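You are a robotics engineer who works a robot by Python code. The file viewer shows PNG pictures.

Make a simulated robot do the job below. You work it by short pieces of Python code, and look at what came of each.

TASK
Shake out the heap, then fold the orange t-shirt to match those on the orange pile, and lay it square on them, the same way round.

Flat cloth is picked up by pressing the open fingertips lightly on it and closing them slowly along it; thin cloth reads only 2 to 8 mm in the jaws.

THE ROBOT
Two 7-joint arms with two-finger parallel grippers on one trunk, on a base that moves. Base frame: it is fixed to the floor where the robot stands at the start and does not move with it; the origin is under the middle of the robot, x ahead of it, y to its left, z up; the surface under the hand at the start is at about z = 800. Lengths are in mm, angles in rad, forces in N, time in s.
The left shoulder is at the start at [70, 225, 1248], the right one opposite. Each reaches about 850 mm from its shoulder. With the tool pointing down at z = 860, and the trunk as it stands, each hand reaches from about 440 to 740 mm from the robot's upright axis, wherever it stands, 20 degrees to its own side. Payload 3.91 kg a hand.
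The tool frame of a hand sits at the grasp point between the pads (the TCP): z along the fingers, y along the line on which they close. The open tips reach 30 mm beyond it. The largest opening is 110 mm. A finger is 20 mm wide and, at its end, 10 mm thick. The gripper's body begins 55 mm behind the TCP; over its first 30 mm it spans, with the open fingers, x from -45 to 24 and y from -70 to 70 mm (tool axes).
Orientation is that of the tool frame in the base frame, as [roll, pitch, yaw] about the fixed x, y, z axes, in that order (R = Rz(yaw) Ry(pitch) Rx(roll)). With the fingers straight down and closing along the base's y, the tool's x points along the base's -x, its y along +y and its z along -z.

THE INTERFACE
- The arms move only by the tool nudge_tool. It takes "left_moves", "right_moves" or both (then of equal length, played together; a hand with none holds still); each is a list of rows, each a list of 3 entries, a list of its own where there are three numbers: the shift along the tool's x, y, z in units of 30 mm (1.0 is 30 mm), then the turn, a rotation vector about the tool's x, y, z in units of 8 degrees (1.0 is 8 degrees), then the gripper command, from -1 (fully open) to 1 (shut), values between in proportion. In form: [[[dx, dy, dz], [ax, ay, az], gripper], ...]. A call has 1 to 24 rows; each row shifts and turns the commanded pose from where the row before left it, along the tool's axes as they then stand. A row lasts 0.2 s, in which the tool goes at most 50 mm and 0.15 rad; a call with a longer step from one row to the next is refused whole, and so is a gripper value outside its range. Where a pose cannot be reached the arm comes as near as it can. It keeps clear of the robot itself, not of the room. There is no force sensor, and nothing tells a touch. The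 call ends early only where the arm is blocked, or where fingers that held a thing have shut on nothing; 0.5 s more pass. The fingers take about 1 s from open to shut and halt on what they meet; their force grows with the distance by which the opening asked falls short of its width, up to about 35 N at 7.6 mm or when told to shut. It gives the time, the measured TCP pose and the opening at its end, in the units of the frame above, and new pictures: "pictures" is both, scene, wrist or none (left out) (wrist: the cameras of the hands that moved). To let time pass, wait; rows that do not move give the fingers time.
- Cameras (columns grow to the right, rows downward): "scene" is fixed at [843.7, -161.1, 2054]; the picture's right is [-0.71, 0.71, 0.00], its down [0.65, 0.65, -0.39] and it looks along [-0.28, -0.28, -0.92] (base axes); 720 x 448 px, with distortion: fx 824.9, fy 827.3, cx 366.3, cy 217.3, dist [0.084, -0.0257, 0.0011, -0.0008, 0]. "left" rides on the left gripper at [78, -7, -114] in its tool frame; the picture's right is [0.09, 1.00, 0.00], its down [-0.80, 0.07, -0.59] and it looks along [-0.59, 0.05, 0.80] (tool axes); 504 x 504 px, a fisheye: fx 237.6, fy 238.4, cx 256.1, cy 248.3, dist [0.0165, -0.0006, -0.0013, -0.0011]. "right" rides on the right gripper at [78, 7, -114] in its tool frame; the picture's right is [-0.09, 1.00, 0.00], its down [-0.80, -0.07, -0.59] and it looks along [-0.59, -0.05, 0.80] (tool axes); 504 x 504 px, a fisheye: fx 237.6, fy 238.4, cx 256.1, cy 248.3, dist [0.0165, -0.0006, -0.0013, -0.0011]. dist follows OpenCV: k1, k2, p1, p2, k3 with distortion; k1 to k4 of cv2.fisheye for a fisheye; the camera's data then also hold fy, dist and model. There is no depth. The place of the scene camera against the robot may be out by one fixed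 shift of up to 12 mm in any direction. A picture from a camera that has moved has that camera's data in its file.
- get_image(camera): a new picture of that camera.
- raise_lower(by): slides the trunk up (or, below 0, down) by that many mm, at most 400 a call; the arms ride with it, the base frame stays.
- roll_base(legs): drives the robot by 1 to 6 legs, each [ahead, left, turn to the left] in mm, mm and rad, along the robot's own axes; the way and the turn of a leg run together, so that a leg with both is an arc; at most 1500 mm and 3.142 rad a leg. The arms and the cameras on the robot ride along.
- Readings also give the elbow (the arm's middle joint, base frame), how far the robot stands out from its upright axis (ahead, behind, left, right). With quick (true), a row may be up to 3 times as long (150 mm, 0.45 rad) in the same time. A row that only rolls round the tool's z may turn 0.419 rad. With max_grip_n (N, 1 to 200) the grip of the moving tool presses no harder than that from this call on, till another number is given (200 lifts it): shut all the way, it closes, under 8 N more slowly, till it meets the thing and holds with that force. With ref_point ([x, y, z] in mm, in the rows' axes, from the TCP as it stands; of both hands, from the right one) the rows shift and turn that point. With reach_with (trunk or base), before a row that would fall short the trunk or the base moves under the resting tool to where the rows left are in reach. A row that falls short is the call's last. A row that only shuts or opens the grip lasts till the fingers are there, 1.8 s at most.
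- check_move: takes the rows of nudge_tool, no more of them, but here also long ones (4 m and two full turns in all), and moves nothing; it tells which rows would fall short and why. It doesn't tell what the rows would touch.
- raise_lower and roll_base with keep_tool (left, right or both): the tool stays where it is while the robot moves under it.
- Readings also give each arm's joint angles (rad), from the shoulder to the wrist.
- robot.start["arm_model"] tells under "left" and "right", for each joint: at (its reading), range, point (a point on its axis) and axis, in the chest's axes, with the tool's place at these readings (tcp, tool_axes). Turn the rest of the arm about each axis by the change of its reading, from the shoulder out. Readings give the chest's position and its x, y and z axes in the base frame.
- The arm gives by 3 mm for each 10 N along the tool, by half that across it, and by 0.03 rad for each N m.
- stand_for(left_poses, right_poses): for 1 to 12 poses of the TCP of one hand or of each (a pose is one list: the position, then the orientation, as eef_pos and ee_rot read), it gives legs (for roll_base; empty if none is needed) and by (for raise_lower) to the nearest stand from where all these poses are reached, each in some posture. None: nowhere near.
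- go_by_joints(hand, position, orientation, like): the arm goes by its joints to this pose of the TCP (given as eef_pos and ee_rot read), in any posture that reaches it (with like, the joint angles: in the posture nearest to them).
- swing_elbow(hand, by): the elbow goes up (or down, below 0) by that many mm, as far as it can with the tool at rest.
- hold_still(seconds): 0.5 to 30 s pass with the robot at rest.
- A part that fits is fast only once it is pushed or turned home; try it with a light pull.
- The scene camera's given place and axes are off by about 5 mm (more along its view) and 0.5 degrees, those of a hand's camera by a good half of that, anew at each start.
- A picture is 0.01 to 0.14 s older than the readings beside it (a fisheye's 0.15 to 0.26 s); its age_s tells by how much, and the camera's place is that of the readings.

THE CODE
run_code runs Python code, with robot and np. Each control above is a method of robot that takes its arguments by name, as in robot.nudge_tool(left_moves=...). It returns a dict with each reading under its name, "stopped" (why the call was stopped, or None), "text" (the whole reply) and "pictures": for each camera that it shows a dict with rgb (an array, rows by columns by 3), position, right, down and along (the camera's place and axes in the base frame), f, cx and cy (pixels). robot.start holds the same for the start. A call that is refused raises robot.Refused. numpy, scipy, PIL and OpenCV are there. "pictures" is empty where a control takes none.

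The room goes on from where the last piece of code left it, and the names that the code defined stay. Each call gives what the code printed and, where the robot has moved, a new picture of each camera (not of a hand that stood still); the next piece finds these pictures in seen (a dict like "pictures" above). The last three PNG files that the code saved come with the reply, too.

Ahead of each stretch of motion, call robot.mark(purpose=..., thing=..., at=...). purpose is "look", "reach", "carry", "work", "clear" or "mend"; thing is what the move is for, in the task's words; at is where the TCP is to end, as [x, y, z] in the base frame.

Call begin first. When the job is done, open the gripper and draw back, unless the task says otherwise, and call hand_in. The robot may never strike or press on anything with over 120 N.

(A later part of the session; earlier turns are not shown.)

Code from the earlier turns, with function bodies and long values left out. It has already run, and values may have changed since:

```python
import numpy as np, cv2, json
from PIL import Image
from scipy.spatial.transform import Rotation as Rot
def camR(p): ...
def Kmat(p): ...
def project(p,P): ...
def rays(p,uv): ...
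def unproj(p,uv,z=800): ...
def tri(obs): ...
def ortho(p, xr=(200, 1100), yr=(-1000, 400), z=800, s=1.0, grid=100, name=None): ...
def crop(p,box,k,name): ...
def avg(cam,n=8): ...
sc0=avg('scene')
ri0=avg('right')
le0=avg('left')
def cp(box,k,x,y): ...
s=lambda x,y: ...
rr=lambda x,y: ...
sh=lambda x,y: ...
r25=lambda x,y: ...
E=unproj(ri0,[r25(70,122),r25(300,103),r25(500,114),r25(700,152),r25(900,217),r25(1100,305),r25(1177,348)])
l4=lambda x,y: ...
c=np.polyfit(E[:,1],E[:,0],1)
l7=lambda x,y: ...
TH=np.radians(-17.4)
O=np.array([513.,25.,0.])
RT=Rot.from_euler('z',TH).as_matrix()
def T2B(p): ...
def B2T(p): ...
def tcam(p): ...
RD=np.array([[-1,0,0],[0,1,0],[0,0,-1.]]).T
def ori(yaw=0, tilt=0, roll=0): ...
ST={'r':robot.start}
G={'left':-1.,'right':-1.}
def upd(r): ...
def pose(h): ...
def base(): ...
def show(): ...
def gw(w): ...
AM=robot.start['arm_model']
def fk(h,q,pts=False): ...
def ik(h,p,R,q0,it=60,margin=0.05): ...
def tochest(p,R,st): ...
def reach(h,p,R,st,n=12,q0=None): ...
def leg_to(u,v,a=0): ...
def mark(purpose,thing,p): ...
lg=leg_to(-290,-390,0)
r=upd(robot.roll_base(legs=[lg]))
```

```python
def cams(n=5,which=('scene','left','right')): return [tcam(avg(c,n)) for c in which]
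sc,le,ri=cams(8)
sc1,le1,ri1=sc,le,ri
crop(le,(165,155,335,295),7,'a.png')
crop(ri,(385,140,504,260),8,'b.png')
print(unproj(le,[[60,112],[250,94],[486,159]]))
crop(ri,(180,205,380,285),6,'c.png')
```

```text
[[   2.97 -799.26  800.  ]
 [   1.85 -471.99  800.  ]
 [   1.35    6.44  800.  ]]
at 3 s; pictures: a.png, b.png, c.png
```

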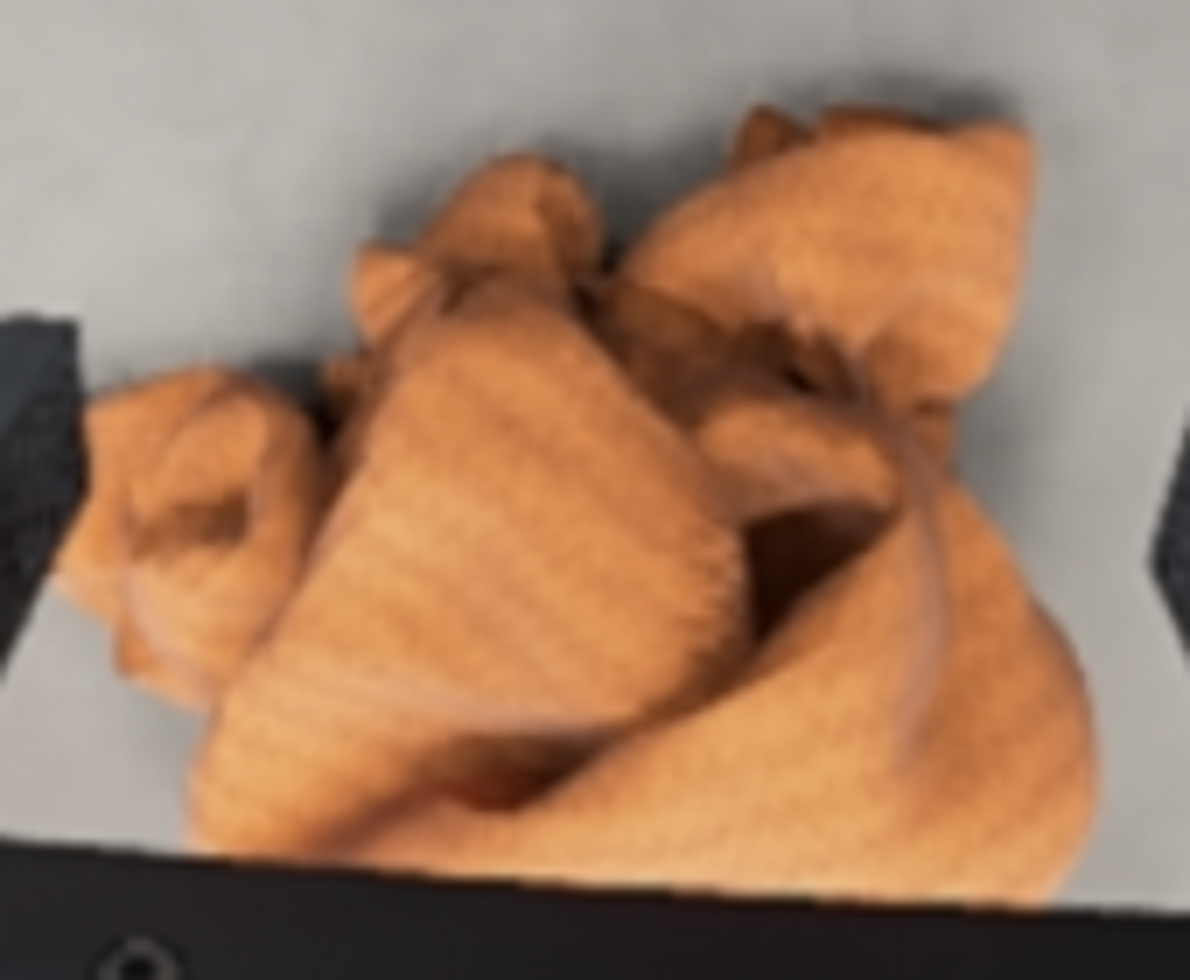

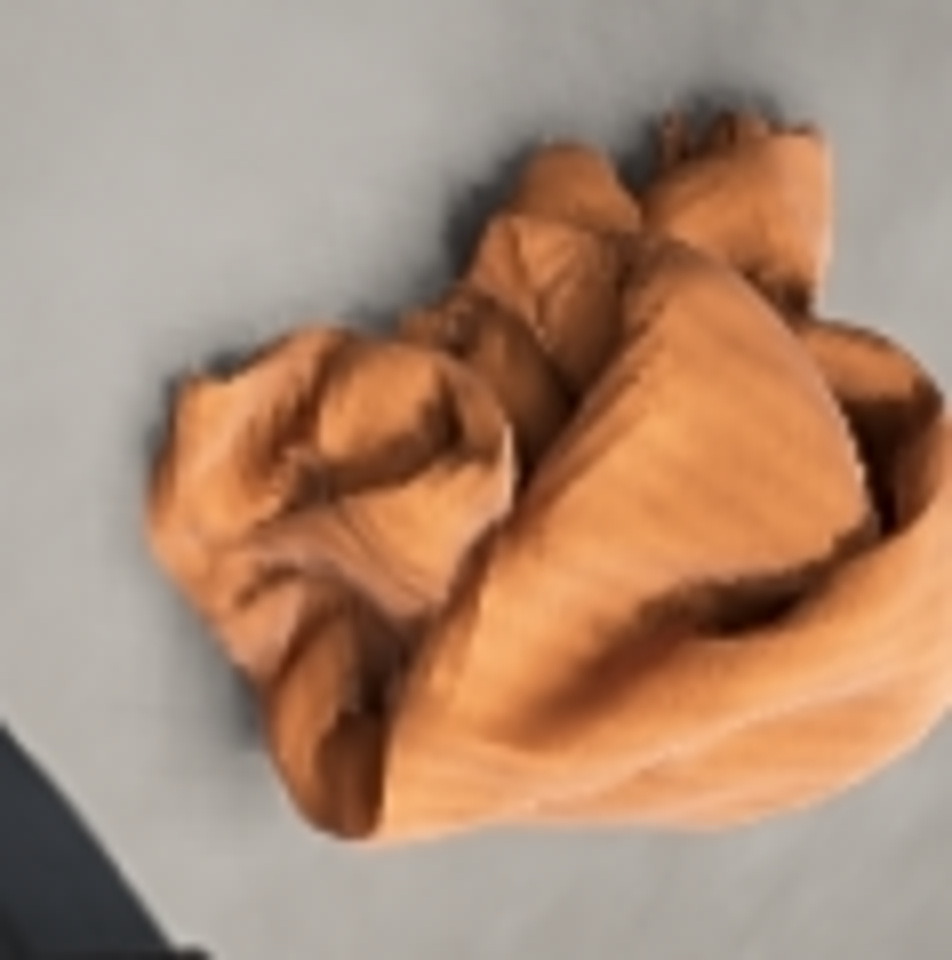

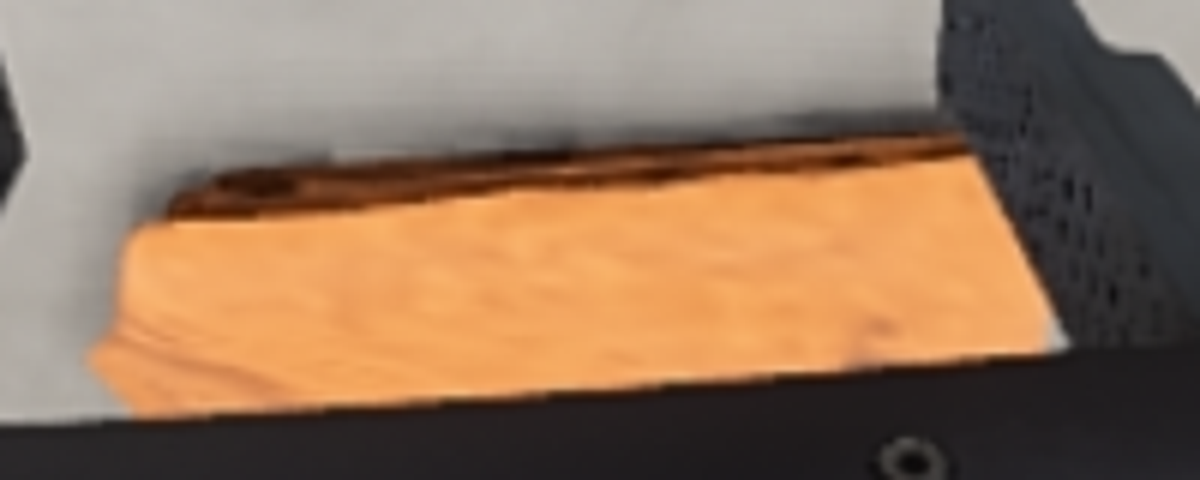

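```python
lc=lambda x,y:cp((165,155),7,x,y); rc=lambda x,y:cp((385,140),8,x,y)
le0t=tcam(le0);ri0t=tcam(ri0);sc0t=tcam(sc0)
print('dent',tri([(le,lc(490,790)),(ri,rc(740,615)),(ri0t,rr(1000,372))]))
print('flap corner',tri([(le,lc(748,600)),(ri,rc(870,515)),(ri0t,rr(1113,310))]))
print('tip',tri([(le,lc(1030,128)),(ri,rc(826,135)),(ri0t,rr(1228,105)),(sc,sh(968,562))]))
print('ridge',tri([(le,lc(910,490)),(ri0t,rr(1192,268)),(sc,sh(812,432))]))
print('far right',tri([(le,lc(195,840)),(ri,rc(380,838)),(sc,sh(270,240))]))
# plane sweep for the heap's top
def sweep(ps,ur,vr,zs,win=15,s=0.5):
    C=[]
    for z in zs:
        ims=[ortho(p,ur,vr,z=z,s=s,grid=0).astype(np.float32)[...,0] for p in ps]
        ims=[(i-cv2.GaussianBlur(i,(0,0),win/2)) for i in ims]
        c=0
        for a in range(len(ims)):
            for b in range(a):
                g=lambda x:cv2.GaussianBlur(x,(0,0),win/2)
                c=c+g(ims[a]*ims[b])/np.sqrt(g(ims[a]**2)*g(ims[b]**2)+4)
        C.append(c)
    C=np.array(C);return np.array(zs)[C.argmax(0)],C.max(0)
Z,Cm=sweep([sc,le,ri,ri0t],(80,340),(-620,-340),list(range(800,940,4)),win=12)
print('    ',np.arange(-340,-620,-20))
for i in range(0,Z.shape[0],10): print(340-2*i,Z[i,::10])
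ortho(sc,(80,340),(-620,-340),z=880,s=3,grid=20,name='a.png');
```

```text
dent (array([ 206.46, -473.6 ,  915.19]), [4.6, 2.0, 3.8])
flap corner (array([ 171.3 , -431.2 ,  910.04]), [2.2, 6.9, 4.8])
tip (array([ 102.5 , -372.87,  818.07]), [3.0, 2.8, 5.3, 3.0])
ridge (array([ 142.93, -405.43,  906.71]), [2.4, 1.9, 1.1])
far right (array([ 268.43, -547.75,  883.03]), [6.0, 19.6, 14.9])
     [-340 -360 -380 -400 -420 -440 -460 -480 -500 -520 -540 -560 -580 -600]
340 [920 800 868 872 872 868 868 928 868 836 884 932 936 816]
320 [920 804 808 812 876 880 880 928 932 836 840 936 812 800]
300 [824 804 804 816 884 920 916 916 800 800 836 872 820 800]
280 [828 804 800 856 860 800 928 920 932 856 872 832 816 812]
260 [908 804 800 800 924 808 800 828 856 864 872 820 812 808]
240 [800 932 916 812 932 812 836 836 872 872 872 868 812 808]
220 [908 888 920 868 804 884 884 880 876 876 872 868 820 812]
200 [800 868 868 808 808 928 888 884 876 872 868 864 812 812]
180 [808 860 864 928 928 928 896 880 872 872 824 808 812 816]
160 [880 884 904 920 916 872 900 876 872 872 824 820 816 816]
140 [884 832 836 856 916 876 876 876 872 872 824 824 812 804]
120 [832 832 832 832 832 824 824 828 828 800 824 824 816 848]
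100 [828 828 832 832 832 828 824 828 828 824 824 832 832 800]
at 3 s; pictures: a.png
```

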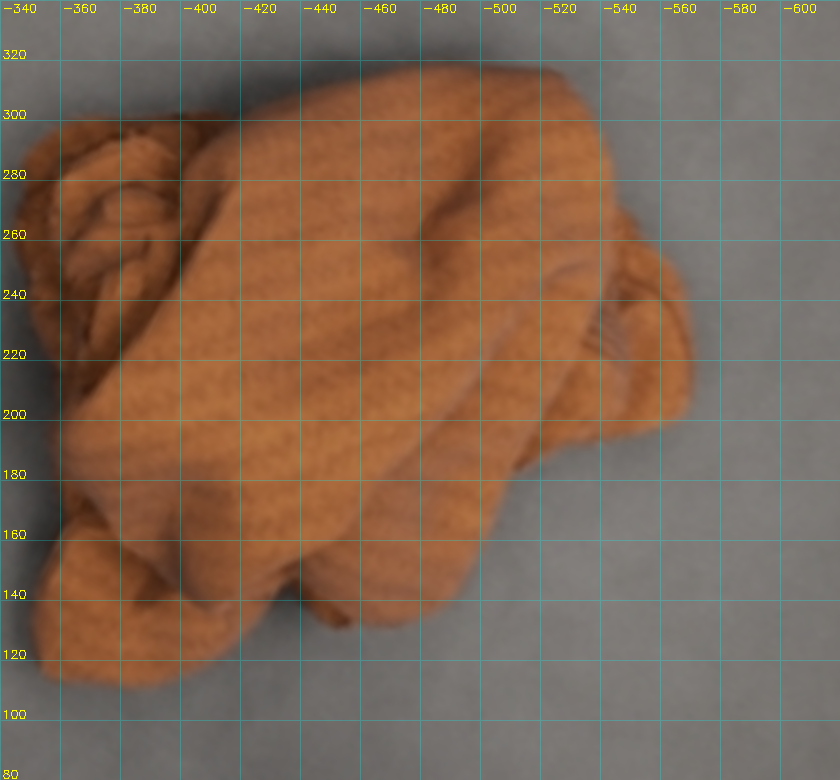

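```python
from scipy.spatial.transform import Slerp
def mkpath(wps,vmax=45,wmax=0.14,smooth=1,start=None):
    # wps: list of dict(left=(p,R,w),right=(p,R,w),n=rows); None entries keep the last value; w = opening in mm
    hands=[h for h in('left','right') if any(h in w for w in wps)]
    cur={h:((*pose(h),G[h]) if start is None else start[h]) for h in hands}
    tr={h:[cur[h]] for h in hands}
    for w in wps:
        nx={};n=w.get('n',1)
        for h in hands:
            t=list(w.get(h,(None,None,None)))+[None]*3
            p=cur[h][0] if t[0] is None else np.asarray(t[0],float);R=cur[h][1] if t[1] is None else t[1];g=cur[h][2] if t[2] is None else gw(t[2])
            nx[h]=(p,R,g)
            n=max(n,int(np.ceil(np.linalg.norm(p-cur[h][0])/w.get('v',vmax))),int(np.ceil(Rot.from_matrix(cur[h][1].T@R).magnitude()/wmax)))
        for h in hands:
            rv=Rot.from_matrix(cur[h][1].T@nx[h][1]).as_rotvec()
            for i in range(1,n+1):
                f=i/n
                tr[h].append((cur[h][0]+(nx[h][0]-cur[h][0])*f,cur[h][1]@Rot.from_rotvec(rv*f).as_matrix(),cur[h][2]+(nx[h][2]-cur[h][2])*f))
        cur=nx
    for h in hands:
        P=np.array([t[0] for t in tr[h]])
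        for _ in range(smooth):
            if len(P)>2:P[1:-1]=0.25*P[:-2]+0.5*P[1:-1]+0.25*P[2:]
        tr[h]=[(P[i],t[1],t[2]) for i,t in enumerate(tr[h])]
    return tr
def torows(t):
    rows=[]
    for a,b in zip(t[:-1],t[1:]):
        rows.append([[float(x) for x in a[1].T@(b[0]-a[0])/30],[float(x) for x in Rot.from_matrix(a[1].T@b[1]).as_rotvec()/np.radians(8)],float(np.clip(b[2],-1,1))])
    return rows
def check(wps,**kw):
    tr=mkpath(wps,**{'vmax':120,'wmax':0.3,'smooth':0,**kw})
    r=robot.check_move(**{h+'_moves':torows(t)[:24] for h,t in tr.items()})
    print(len(next(iter(tr.values())))-1,'rows:',r['text']);return r
def play(tr,pictures='none',**kw):
    rows={h:torows(t) for h,t in tr.items()};N=len(next(iter(rows.values())))
    k=int(np.ceil(N/24));cuts=np.linspace(0,N,k+1).round().astype(int)
    for a,b in zip(cuts[:-1],cuts[1:]):
        r=upd(robot.nudge_tool(**{h+'_moves':rw[a:b] for h,rw in rows.items()},pictures=pictures,**kw))
        for h in rows:G[h]=rows[h][b-1][2]
        if r['stopped']: print('STOPPED',r['stopped']);break
    for h,t in tr.items():
        p,R=pose(h);print(h,N,'rows; err',(p-t[-1][0]).round(1),round(float(Rot.from_matrix(R.T@t[-1][1]).magnitude()),3),'w',r[h+'_grip_width'])
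    return r
def go(wps,vmax=45,wmax=0.14,smooth=1,**kw): return play(mkpath(wps,vmax,wmax,smooth),**kw)
r=check([dict(right=([205,-640,940],ori(90,20),70)),dict(right=([210,-580,830],None,None)),dict(right=([240,-480,1100],ori(80,35),None)),dict(right=([260,-380,1600],ori(50,95),None))])
print(r.keys())
```

```text
16 rows: right hand would fall short: row 8, 9 (row 8: joint 1, 2 at its end (1 is at the shoulder); short by 45.0 mm and 0.0 rad; another posture of the arm reaches the last pose; with reach_with the robot looks for a place from which the rows are in reach)
dict_keys(['stopped', 'text', 'right hand would fall short', 'pictures'])
at 3 s; pictures: scene
```

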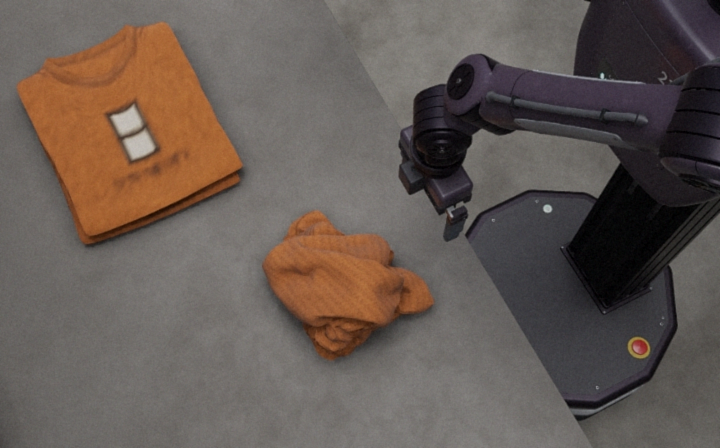

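```python
def stance(): return (*base(),ST['r']['chest position'][2])
def marg(h,q):
    rg=np.array(AM[h]['range']);return np.minimum(q-rg[:,0],rg[:,1]-q)
def best(h,p,R,st=None,n=30,k=3):
    st=st or stance();qs=reach(h,p,R,st,n)
    qs.sort(key=lambda q:-marg(h,q).min())
    return qs[:k]
def elb(h,q,st=None):
    u,v,a,z=st or stance();return Rot.from_euler('z',a,degrees=True).as_matrix()@(fk(h,q)[2][3]+[3.5,-5,0])+[u,v,z]
for nm,p,R in [('pre',[205,-640,940],ori(90,20)),('g',[210,-580,830],ori(90,20)),('g2',[210,-580,830],ori(0,0)),('m',[240,-480,1100],ori(80,35)),('hi',[260,-380,1600],ori(50,95)),('hi2',[260,-380,1600],ori(30,110))]:
    print(nm)
    for q in best('right',p,R,k=5):print('  ',q,marg('right',q).min().round(2),elb('right',q).round())
```

```text
pre
   [ 1.76  0.99 -2.02  1.68 -1.04  0.34  0.73] 0.43 [ -40. -862. 1275.]
   [ 1.7   1.   -1.94  1.67 -1.08  0.32  0.71] 0.39 [ -41. -864. 1266.]
   [ 1.24  1.   -1.31  1.61 -1.37  0.12  0.58] 0.1 [ -49. -864. 1197.]
   [ 1.24  1.   -1.31  1.61 -1.37  0.12  0.58] 0.09 [ -49. -864. 1197.]
   [ 1.95 -0.32  2.34  1.64  1.26  0.21  1.95] 0.08 [  55. -540. 1344.]
g
   [ 1.41  0.79 -1.9   1.51 -0.89  0.18  0.73] 0.58 [   1. -822. 1207.]
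   [ 1.29  0.81 -1.72  1.49 -0.99  0.12  0.66] 0.48 [  -7. -825. 1186.]
   [ 1.08  0.8  -1.4   1.46 -1.15 -0.01  0.55] 0.32 [ -21. -824. 1148.]
   [ 1.66  0.69 -2.31  1.56 -0.62  0.3   0.91] 0.26 [  22. -802. 1257.]
   [ 0.22 -0.24  0.21  1.59  0.28 -1.83 -2.  ] 0.16 [-134. -555.  967.]
g2
   [ 0.19  0.01 -0.16  1.61  0.2  -1.8  -0.04] 0.2 [-141. -623.  958.]
   [ 0.22  0.07 -0.28  1.59  0.55 -1.82 -0.28] 0.19 [-132. -637.  961.]
   [ 0.21 -0.13  0.11  1.58 -0.61 -1.82  0.51] 0.18 [-135. -586.  962.]
   [ 0.25  0.09 -0.33  1.57  0.69 -1.83 -0.38] 0.17 [-126. -643.  963.]
   [ 1.23  0.63 -1.58  1.43 -1.32 -0.24  2.34] 0.14 [  21. -783. 1165.]
m
   [ 2.19  0.73 -2.21  1.78 -0.61  0.57  1.47] 0.35 [ -21. -808. 1377.]
   [ 1.55  0.79 -1.31  1.68 -1.26  0.3   1.15] 0.2 [   7. -821. 1251.]
   [ 1.44  0.76 -1.15  1.66 -1.36  0.23  1.12] 0.1 [  11. -814. 1227.]
   [ 1.4   0.74 -1.09  1.65 -1.4   0.2   1.1 ] 0.06 [  13. -811. 1219.]
   [ 1.38  0.73 -1.07  1.65 -1.42  0.18  1.1 ] 0.05 [  14. -810. 1215.]
hi
   [ 2.19  0.63 -1.28  1.53 -0.6   0.02  2.04] 0.78 [ -15. -782. 1401.]
   [ 2.31  0.65 -1.47  1.54 -0.48  0.07  2.14] 0.65 [ -36. -787. 1421.]
   [ 1.92  0.5  -0.84  1.48 -0.86 -0.13  1.8 ] 0.61 [  31. -752. 1355.]
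   [ 1.89  0.47 -0.78  1.48 -0.89 -0.16  1.77] 0.57 [  37. -745. 1348.]
   [ 1.62 -0.24  0.22  1.35 -1.39 -0.93  1.16] 0.07 [  73. -556. 1284.]
hi2
   [ 2.12  0.59 -1.27  1.72 -0.49 -0.61  1.99] 0.79 [  -0. -774. 1389.]
   [ 2.14  0.6  -1.3   1.72 -0.48 -0.6   2.01] 0.79 [  -5. -775. 1394.]
   [ 1.66  0.36 -0.68  1.71 -0.6  -0.79  1.5 ] 0.76 [  64. -716. 1290.]
   [ 1.63  0.34 -0.65  1.71 -0.6  -0.8   1.46] 0.74 [  67. -710. 1283.]
   [ 1.62  0.33 -0.64  1.71 -0.61 -0.81  1.44] 0.73 [  68. -706. 1280.]
at 3 s; pictures: none, as the robot has not moved
```

```python
for p,R in [([30,-120,1100],ori(-45,85)),([60,-100,1100],ori(-50,85)),([100,-80,1080],ori(-55,85)),([150,-60,1080],ori(-65,85)),([60,-150,1100],ori(-45,85,-90)),([60,-150,1100],ori(-45,85,90))]:
    print(p);check([dict(left=(p,R))])
    for q in best('left',p,R,k=2):print('  ',q,marg('left',q).min().round(2),elb('left',q).round())
```

```text
[30, -120, 1100]
6 rows: left hand would fall short: row 3, 4, 5, 6 (row 3: joint 4, 7 at its end (1 is at the shoulder); short by 58.0 mm and 0.279 rad; another posture of the arm reaches the last pose; with reach_with the robot looks for a place from which the rows are in reach)
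   [-0.32  2.28 -1.22  2.45  1.38  0.53  1.27] 0.07 [-154.   70. 1416.]
   [2.85 0.87 1.91 2.45 1.36 0.53 1.27] 0.07 [-158.   71. 1416.]
[60, -100, 1100]
6 rows: left hand would fall short: row 3, 4, 5, 6 (row 3: joint 4, 7 at its end (1 is at the shoulder); short by 62.0 mm and 0.279 rad; another posture of the arm reaches the last pose; with reach_with the robot looks for a place from which the rows are in reach)
   [-0.6   0.44  1.01  2.29 -1.25  0.59  0.75] 0.21 [-356.  -27. 1024.]
   [-0.98  0.63  1.01  2.33 -0.79  0.7   0.86] 0.17 [-403.   19. 1109.]
[100, -80, 1080]
6 rows: left hand would fall short: row 2, 3, 4, 5, 6 (row 2: joint 3, 4, 7 at its end (1 is at the shoulder); short by 8.0 mm and 0.035 rad; another posture of the arm reaches the last pose; with reach_with the robot looks for a place from which the rows are in reach)
   [ 0.04  2.02 -1.09  2.09  0.97  0.72  1.47] 0.42 [-211.  108. 1360.]
   [-0.72  0.76  0.84  2.09 -0.96  0.72  0.74] 0.42 [-341.   47. 1082.]
[150, -60, 1080]
7 rows: left hand would fall short: row 2, 3, 4, 5, 6, 7 (row 2: joint 3, 7 at its end (1 is at the shoulder); short by 8.0 mm and 0.035 rad; another posture of the arm reaches the last pose; with reach_with the robot looks for a place from which the rows are in reach)
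   [ 0.04  1.81 -0.82  1.82  0.74  0.97  1.56] 0.7 [-205.  124. 1305.]
   [ 1.37  1.77 -1.84  1.86  0.12  1.04  1.23] 0.66 [-256.  127. 1249.]
[60, -150, 1100]
6 rows: left hand would fall short: row 3, 4, 5, 6 (row 3: joint 4 at its end (1 is at the shoulder); short by 29.0 mm and 0.157 rad; another posture of the arm reaches the last pose; with reach_with the robot looks for a place from which the rows are in reach)
   [-0.51  2.33 -0.96  2.46  1.41  0.35  2.84] 0.05 [-112.   59. 1411.]
   [2.65 0.82 2.17 2.46 1.4  0.35 2.84] 0.05 [-116.   60. 1411.]
[60, -150, 1100]
9 rows: left hand would fall short: row 4, 5, 6, 7, 8, 9 (row 4: joint 1, 4, 7 at its end (1 is at the shoulder); short by 23.0 mm and 0.175 rad; another posture of the arm reaches the last pose; with reach_with the robot looks for a place from which the rows are in reach)
   [-0.44  0.16  0.99  2.46 -1.41  0.35 -0.82] 0.05 [-332. -107.  977.]
   [-0.45  0.16  0.99  2.46 -1.41  0.35 -0.82] 0.05 [-332. -106.  978.]
at 3 s; pictures: scene
```

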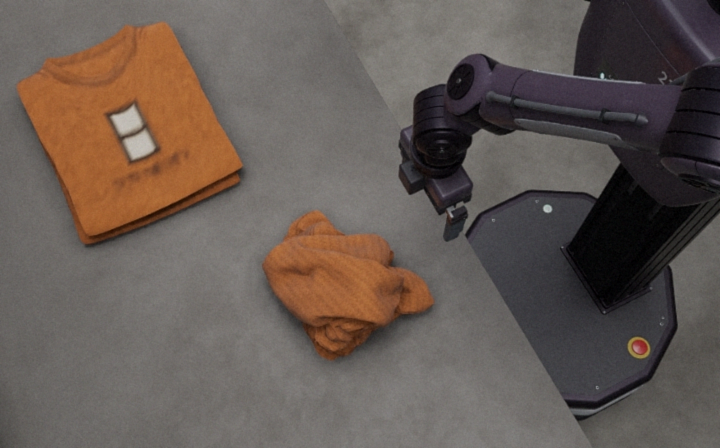

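```python
def nat(h,p,R,st=None,n=40,k=3):
    st=st or stance();qs=reach(h,p,R,st,n);sg=1 if h=='left' else -1
    qs=[q for q in qs if q[1]<1.4 and q[2]*sg>-0.3]
    qs.sort(key=lambda q:-marg(h,q).min());return qs[:k]
for p,R in [([150,-80,1080],ori(-65,85)),([170,-100,1080],ori(-65,85)),([150,-100,1080],ori(-65,70)),([270,-400,950],ori(-60,85)),([270,-400,950],ori(-70,60)),([270,-400,900],ori(-90,45))]:
    print(p)
    for q in nat('left',p,R,k=4):print('  ',q,marg('left',q).min().round(2),elb('left',q).round())
```

```text
[150, -80, 1080]
   [-0.74  1.18  0.63  1.88 -0.6   0.94  0.86] 0.41 [-274.  111. 1159.]
   [-0.38  0.98  0.55  1.83 -1.07  0.82  0.64] 0.4 [-258.   83. 1093.]
   [-0.2   0.84  0.56  1.78 -1.33  0.7   0.54] 0.13 [-238.   59. 1055.]
   [-1.08  1.28  0.8   1.9  -0.29  0.97  1.02] 0.08 [-272.  121. 1201.]
[170, -100, 1080]
   [-0.65  1.24  0.49  1.88 -0.48  0.89  0.94] 0.51 [-254.  116. 1166.]
   [-0.22  0.93  0.44  1.81 -1.11  0.73  0.65] 0.36 [-236.   74. 1075.]
   [-0.96  1.35  0.66  1.9  -0.2   0.92  1.08] 0.19 [-249.  125. 1204.]
   [-0.08  0.78  0.49  1.77 -1.35  0.61  0.55] 0.11 [-215.   46. 1040.]
[150, -100, 1080]
   [-0.25  1.    0.55  1.93 -1.26  0.56  0.72] 0.21 [-237.   87. 1094.]
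   [-0.97  1.3   0.9   2.   -0.68  0.75  0.94] 0.18 [-263.  122. 1199.]
   [2.46 0.62 2.48 1.91 1.38 0.5  1.79] 0.08 [ -54.   13. 1421.]
   [-0.14  0.91  0.55  1.9  -1.4   0.49  0.68] 0.07 [-224.   71. 1069.]
[270, -400, 950]
   [ 0.17  0.07 -0.07  1.52 -0.99 -0.08  0.14] 0.47 [-146. -152.  956.]
   [ 0.16 -0.01  0.02  1.5  -1.07 -0.14  0.08] 0.39 [-147. -174.  955.]
   [ 0.17 -0.08  0.1   1.48 -1.13 -0.21  0.03] 0.32 [-146. -194.  956.]
   [ 0.17 -0.08  0.1   1.48 -1.14 -0.21  0.03] 0.32 [-146. -195.  956.]
[270, -400, 950]
   [ 0.41  0.04 -0.04  1.45 -1.37 -0.56  0.34] 0.1 [ -77. -162.  981.]
   [ 0.41  0.   -0.    1.44 -1.39 -0.6   0.33] 0.07 [ -78. -171.  981.]
   [ 0.41 -0.03  0.03  1.44 -1.41 -0.63  0.31] 0.05 [ -79. -179.  981.]
   [ 0.41 -0.03  0.04  1.44 -1.42 -0.63  0.31] 0.05 [ -79. -180.  981.]
[270, -400, 900]
at 3 s; pictures: none, as the robot has not moved
```

```python
for h in('left','right'):print(h,fk(h,np.zeros(7))[3].round(1).tolist())
for q in best('left',[270,-400,900],ori(-90,45),k=8,n=40):print('  ',q,marg('left',q).min().round(2),elb('left',q).round())
```

```text
left [[0.0, -1.0, 0.0], [1.0, 0.0, 0.0], [-0.0, 0.0, 1.0], [0.0, -1.0, 0.0], [1.0, 0.0, 0.0], [0.0, -1.0, 0.0], [-0.0, 0.0, 1.0]]
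right [[0.0, -1.0, 0.0], [-1.0, 0.0, -0.0], [0.0, -0.0, -1.0], [-0.0, -1.0, 0.0], [-1.0, 0.0, -0.0], [-0.0, -1.0, 0.0], [0.0, -0.0, -1.0]]
   [ 1.48  0.48 -1.97  1.33 -0.46  0.49  1.05] 0.59 [  56.  -49. 1216.]
   [ 1.49  0.48 -1.99  1.34 -0.44  0.49  1.07] 0.57 [  57.  -49. 1218.]
   [ 1.18  0.49 -1.43  1.24 -0.91  0.3   0.7 ] 0.55 [  38.  -48. 1145.]
   [ 1.17  0.49 -1.42  1.24 -0.92  0.3   0.7 ] 0.55 [  38.  -48. 1144.]
   [ 1.16  0.49 -1.39  1.24 -0.94  0.28  0.68] 0.53 [  37.  -49. 1141.]
   [ 1.53  0.46 -2.07  1.34 -0.37  0.51  1.13] 0.49 [  59.  -53. 1228.]
   [ 1.66  0.39 -2.32  1.36 -0.1   0.54  1.32] 0.24 [  67.  -71. 1259.]
   [ 0.79  0.23 -0.55  1.07 -1.41 -0.29  0.29] 0.05 [   5. -113. 1052.]
at 3 s; pictures: none, as the robot has not moved
```

```python
def nat(h,p,R,st=None,n=30,k=3):
    st=st or stance();qs=reach(h,p,R,st,n)
    qs=[q for q in qs if q[1]<1.4 and q[2]<0.3]
    qs.sort(key=lambda q:-marg(h,q).min());return qs[:k]
for p,R in [([250,-110,1080],ori(-80,85)),([220,-110,1080],ori(-75,80)),([280,-80,1080],ori(-85,85))]:
    print(p)
    for q in nat('left',p,R,k=3):print('  ',q,marg('left',q).min().round(2),elb('left',q).round())
    check([dict(left=([180,-330,1060],ori(-60,30))),dict(left=(p,R))])
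```

```text
[250, -110, 1080]
   [ 1.46  1.29 -1.9   1.45  0.23  1.22  1.39] 0.67 [-115.  111. 1230.]
   [ 1.47  1.29 -1.91  1.45  0.24  1.22  1.4 ] 0.65 [-114.  111. 1230.]
   [ 1.52  1.28 -1.99  1.44  0.33  1.21  1.46] 0.58 [-111.  110. 1233.]
8 rows: left hand would fall short: row 2, 3, 4, 5, 6, 7, 8 (row 2: joint 3, 7 at its end (1 is at the shoulder); short by 15.0 mm and 0.105 rad; another posture of the arm reaches the last pose; with reach_with the robot looks for a place from which the rows are in reach)
[220, -110, 1080]
   [ 0.36  1.01 -0.06  1.48 -1.35  0.75  0.46] 0.12 [-140.   81. 1103.]
   [ 0.37  0.98 -0.04  1.47 -1.38  0.73  0.44] 0.08 [-137.   77. 1098.]
   [ 2.05  1.4  -2.52  1.66  0.18  1.06  1.34] 0.05 [-152.  122. 1262.]
8 rows: left hand would fall short: row 2, 3, 4, 5, 6, 7, 8 (row 2: joint 3, 7 at its end (1 is at the shoulder); short by 15.0 mm and 0.105 rad; another posture of the arm reaches the last pose; with reach_with the robot looks for a place from which the rows are in reach)
[280, -80, 1080]
   [ 1.36  1.14 -1.73  1.15  0.09  1.45  1.31] 0.56 [ -77.   93. 1214.]
   [ 1.36  1.14 -1.76  1.15  0.22  1.45  1.42] 0.56 [ -76.   92. 1213.]
   [ 1.35  1.13 -1.79  1.13  0.4   1.45  1.56] 0.56 [ -73.   91. 1211.]
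8 rows: left hand would fall short: row 2, 3, 4, 5, 6, 7, 8 (row 2: joint 3, 7 at its end (1 is at the shoulder); short by 15.0 mm and 0.105 rad; another posture of the arm reaches the last pose; with reach_with the robot looks for a place from which the rows are in reach)
at 3 s; pictures: scene
```

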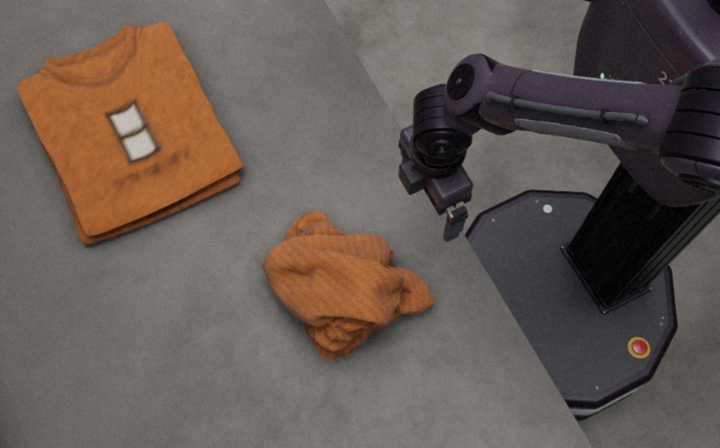

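```python
def gj(h,p,R,like=None):
    kw={} if like is None else {'like':[float(x) for x in like]}
    r=upd(robot.go_by_joints(hand=h,position=[float(x) for x in T2B(p)],orientation=[float(x) for x in Rot.from_matrix(RT@R).as_euler('xyz')],**kw))
    if r['stopped']:print('STOPPED',r['stopped'])
    return r
mark('reach','the heap',[275,-100,1080])
gj('left',[275,-100,1080],ori(-85,82),[1.36,1.14,-1.73,1.18,0.09,1.42,1.31])
mark('reach','the heap',[210,-640,940])
gj('right',[210,-640,940],ori(90,20),[1.72,1.0,-1.96,1.67,-1.05,0.33,0.72])
show()
sc,le,ri=cams(6)
crop(ri,(130,120,400,300),4.5,'a.png')
crop(le,(130,20,400,300),4,'b.png')
```

```text
left [ 275.1  -99.7 1079.5] z [ 0.09 -0.99 -0.14] y [1.   0.09 0.  ] w 109.8 q [ 1.47  1.18 -1.82  1.28 -0.03  1.35  1.21] elb [ -85.  100. 1230.]
right [ 209.6 -640.   940.1] z [-0.    0.35 -0.94] y [-1. -0.  0.] w 109.8 q [ 1.68  1.   -1.9   1.66 -1.11  0.31  0.69] elb [ -44. -863. 1261.]
base [-287.  -393.7   -0.2] chest z 1248.2 clock 12.9 stopped None
at 13 s; pictures: scene, right, left, a.png, b.png
```

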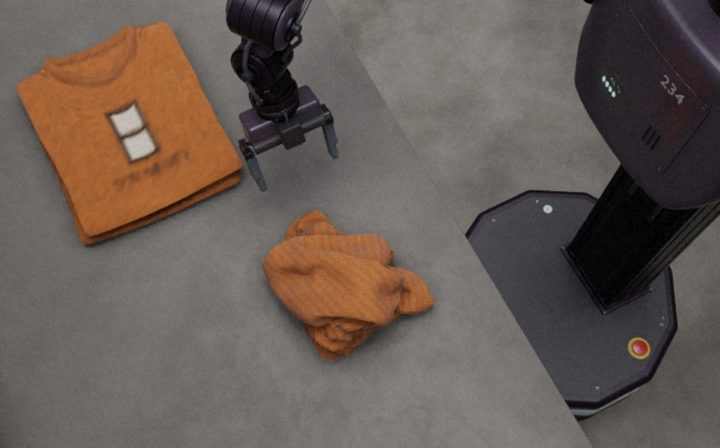

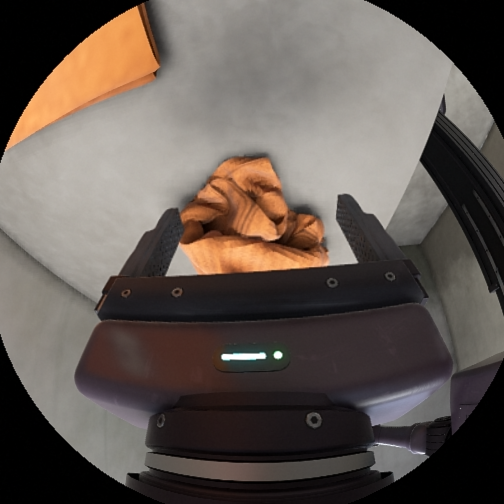

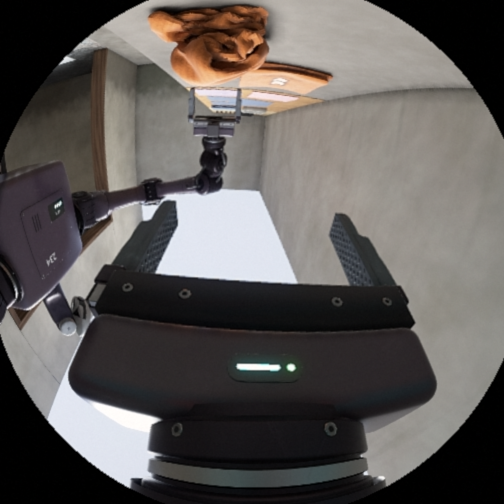

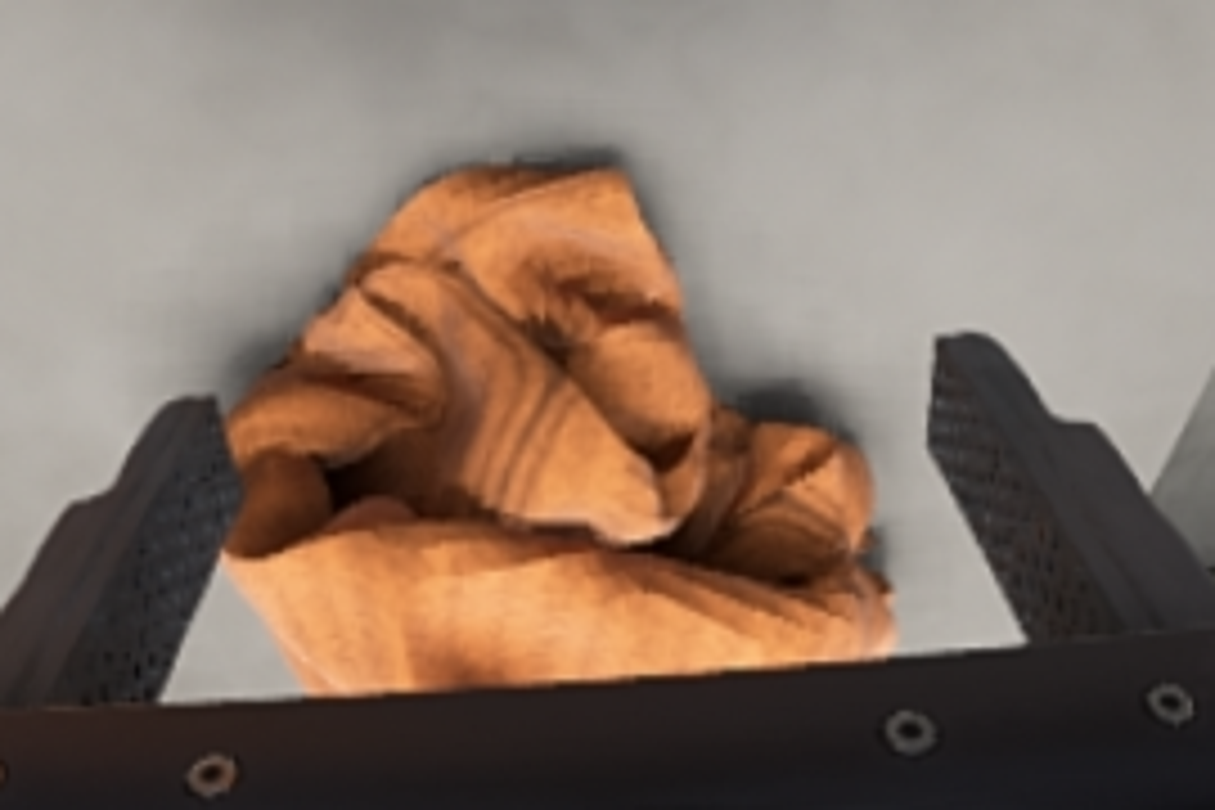

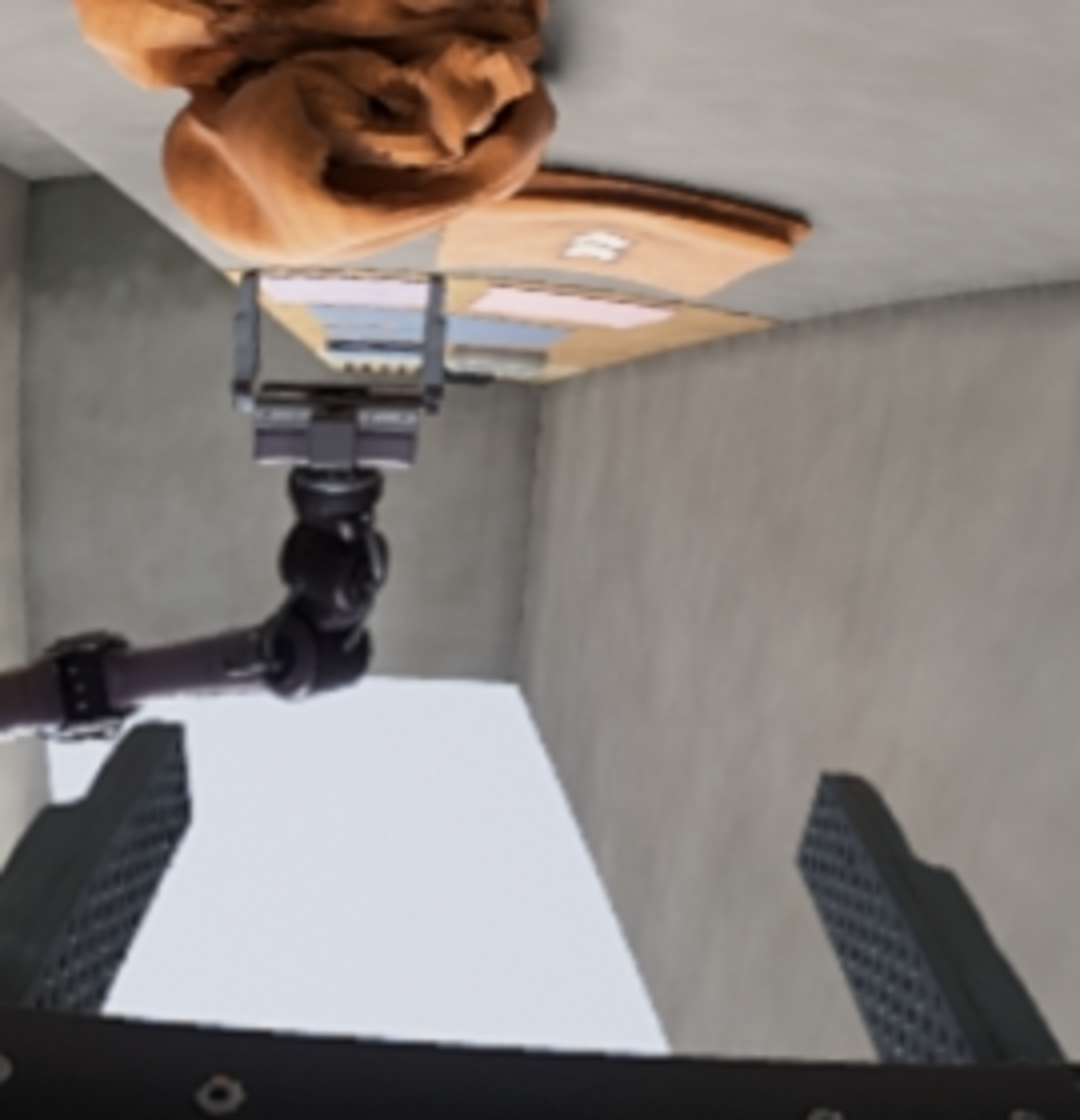

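```python
rc=lambda x,y:cp((130,120),4.5,x,y)
print(tri([(ri,rc(625,172)),(sc,sh(380,102))]), unproj(ri,[rc(450,180),rc(360,270),rc(680,310),rc(560,350)],815))
mark('reach','the heap',[215,-586,835])
go([dict(right=([215,-600,875],None,85)),dict(right=([215,-586,835],None,85),v=20),dict(right=(None,None,0),n=6),dict(right=(None,None,0),n=2)],smooth=0)
show()
```

```text
(array([ 194.78, -600.56,  804.1 ]), [1.2, 1.2]) [[ 236.2  -610.73  815.  ]
 [ 262.63 -587.12  815.  ]
 [ 184.23 -563.97  815.  ]
 [ 216.21 -552.86  815.  ]]
right 13 rows; err [0.8 0.2 0.1] 0.004 w 6.8
left [ 275.1  -99.3 1079.4] z [ 0.09 -0.99 -0.14] y [1.   0.09 0.  ] w 109.8 q [ 1.47  1.18 -1.82  1.28 -0.04  1.35  1.21] elb [ -86.  100. 1229.]
right [ 215.8 -585.8  835.1] z [-0.    0.34 -0.94] y [-1.  0.  0.] w 6.8 q [ 1.46  0.8  -1.94  1.51 -0.89  0.21  0.73] elb [  -1. -823. 1215.]
base [-287.  -393.7   -0.2] chest z 1247.3 clock 22.9 stopped None
at 23 s; pictures: scene, right
```

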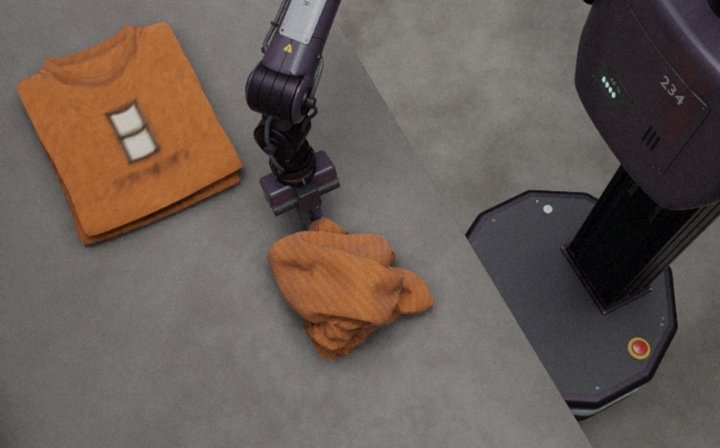

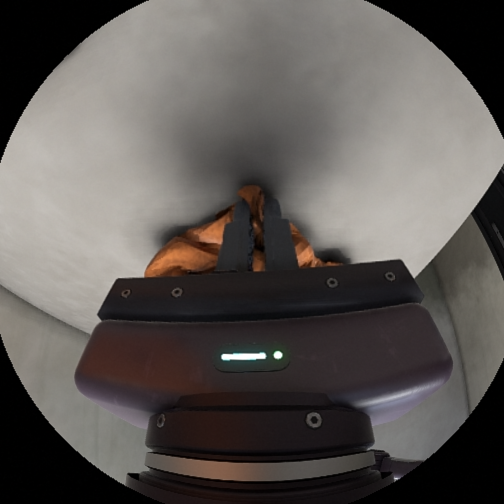

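```python
W=[dict(right=([225,-570,950],ori(88,25))),dict(right=([260,-490,1200],ori(75,50))),dict(right=([290,-450,1620],ori(50,92)))]
r=check(W)
if 'fall short' not in r['text']:
    mark('work','shake out the heap',[290,-450,1620])
    go(W);show()
```

```text
8 rows: every row is in reach
right 19 rows; err [-3.4 -0.1  0.2] 0.004 w 6.5
left [ 275.1  -99.2 1079.3] z [ 0.09 -0.99 -0.14] y [1.   0.09 0.  ] w 109.8 q [ 1.47  1.18 -1.82  1.28 -0.03  1.35  1.21] elb [ -85.  100. 1230.]
right [ 286.6 -450.1 1620.2] z [0.64 0.76 0.03] y [-0.76  0.64 -0.  ] w 6.5 q [ 2.15  0.65 -1.13  1.35 -0.79  0.19  1.86] elb [ -18. -789. 1393.]
base [-287.  -393.7   -0.2] chest z 1248.6 clock 27.9 stopped None
at 28 s; pictures: scene, right
```

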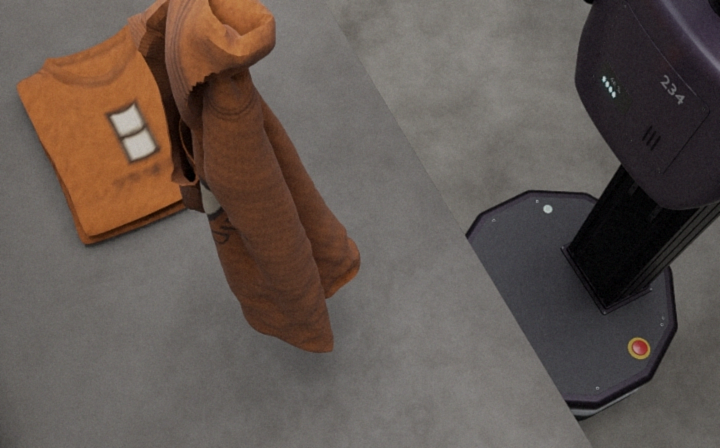

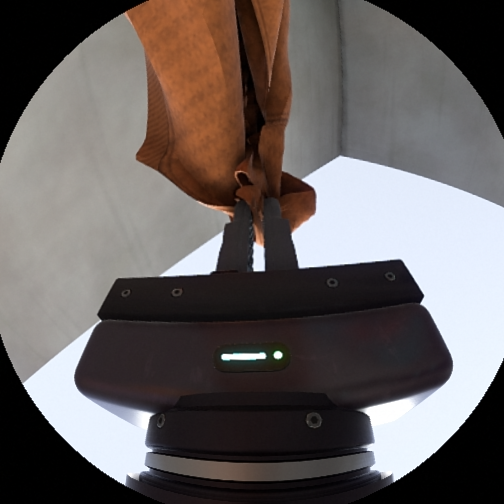

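```python
def persp(p,target,fov=80,size=(700,900),name=None,up=(0,0,1)):
    o=np.asarray(p['position'],float);a=np.asarray(target,float)-o;a/=np.linalg.norm(a)
    rt=np.cross(a,up);rt/=np.linalg.norm(rt);dn=np.cross(a,rt)
    w,h=size;f=h/2/np.tan(np.radians(fov/2))
    X,Y=np.meshgrid(np.arange(w)-w/2,np.arange(h)-h/2)
    D=a*f+X[...,None]*rt+Y[...,None]*dn
    uv=project(p,o+D.reshape(-1,3)).astype(np.float32)
    im=cv2.remap(np.ascontiguousarray(p['rgb']),uv[:,0].reshape(h,w),uv[:,1].reshape(h,w),cv2.INTER_CUBIC)
    if name:Image.fromarray(im).save(name)
    return dict(position=o,right=rt,down=dn,along=a,f=f,fy=f,cx=w/2,cy=h/2,dist=np.zeros(5),model='radial',rgb=im)
sc,le,ri=cams(5)
pl=persp(le,[300,-430,1130],fov=90,size=(800,1100),name='a.png')
crop(sc,(120,0,400,380),3,'b.png')
```

```text
at 33 s; pictures: a.png, b.png
```

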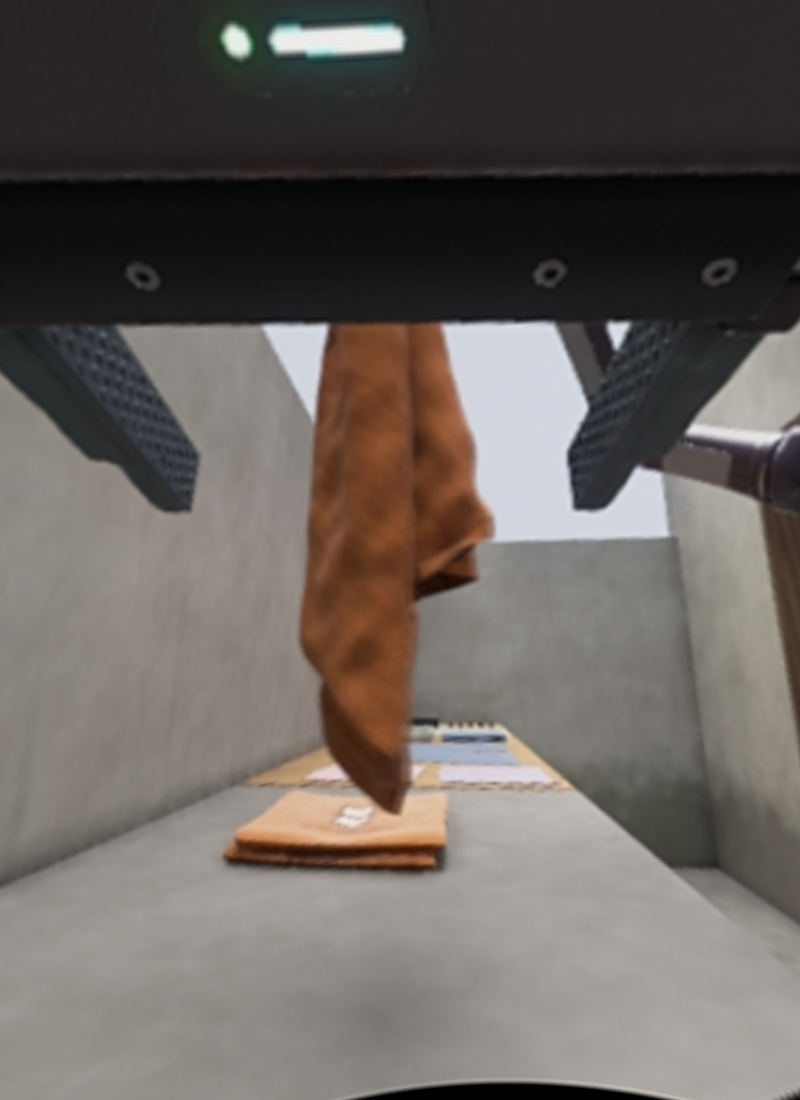

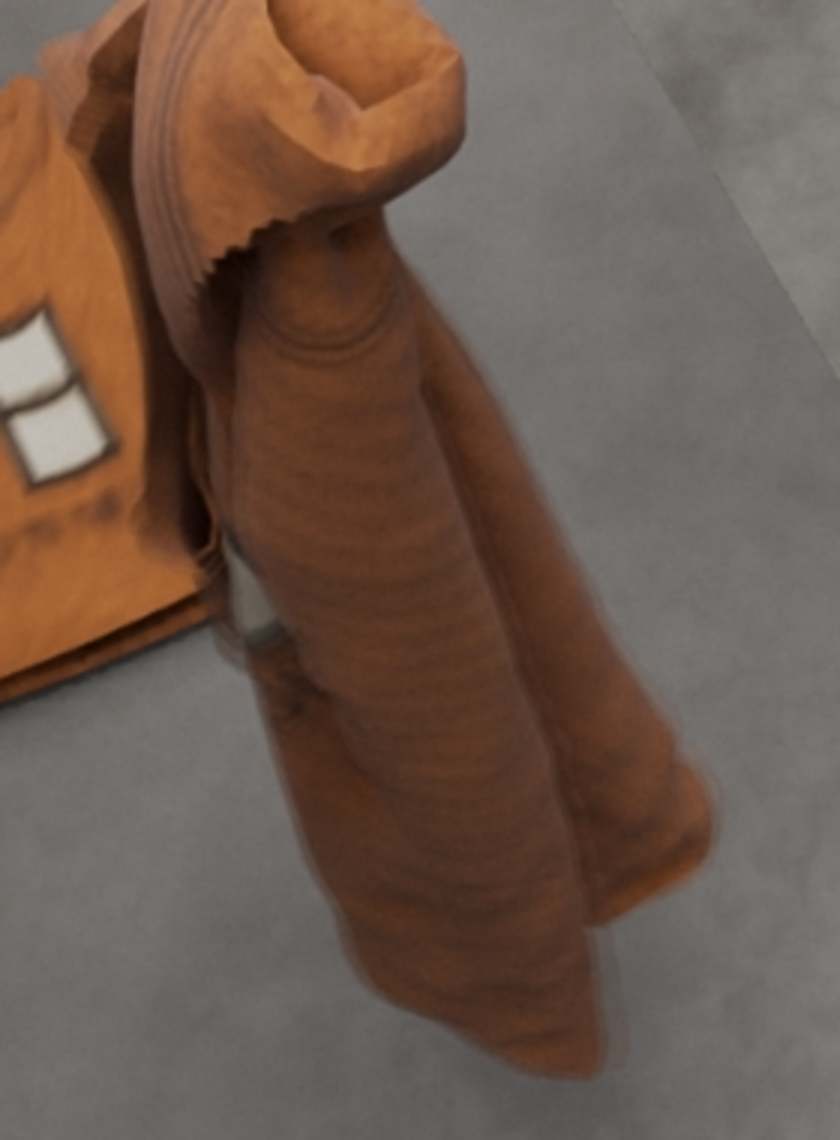

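```python
def shake(hands,d,n=3):
    d=np.asarray(d,float);tr={}
    for h in hands:
        p,R=pose(h);t=[(p,R,G[h])]
        for i in range(n):t+=[(p+d,R,G[h]),(p+d,R,G[h]),(p,R,G[h]),(p,R,G[h])]
        tr[h]=t
    return play(tr,quick=True)
mark('work','shake out the heap',pose('right')[0])
shake(['right'],[-45,-25,95],3)
upd(robot.hold_still(seconds=2.0));show()
sc,le,ri=cams(1)
pl=persp(le,[300,-430,1080],fov=75,size=(800,1000),name='a.png')
crop(sc,(120,0,400,380),3,'b.png')
```

```text
right 12 rows; err [ 0.2 -0.9  0.1] 0.005 w 6.5
left [ 275.2  -99.1 1079.3] z [ 0.09 -0.99 -0.14] y [1.   0.09 0.  ] w 109.8 q [ 1.47  1.18 -1.82  1.28 -0.03  1.35  1.21] elb [ -85.  100. 1230.]
right [ 287.8 -451.1 1620.2] z [0.64 0.77 0.03] y [-0.77  0.64 -0.  ] w 6.5 q [ 2.15  0.65 -1.12  1.34 -0.79  0.19  1.85] elb [ -17. -789. 1392.]
base [-287.  -393.7   -0.2] chest z 1248.5 clock 38.8 stopped None
at 39 s; pictures: scene, right, a.png, b.png
```

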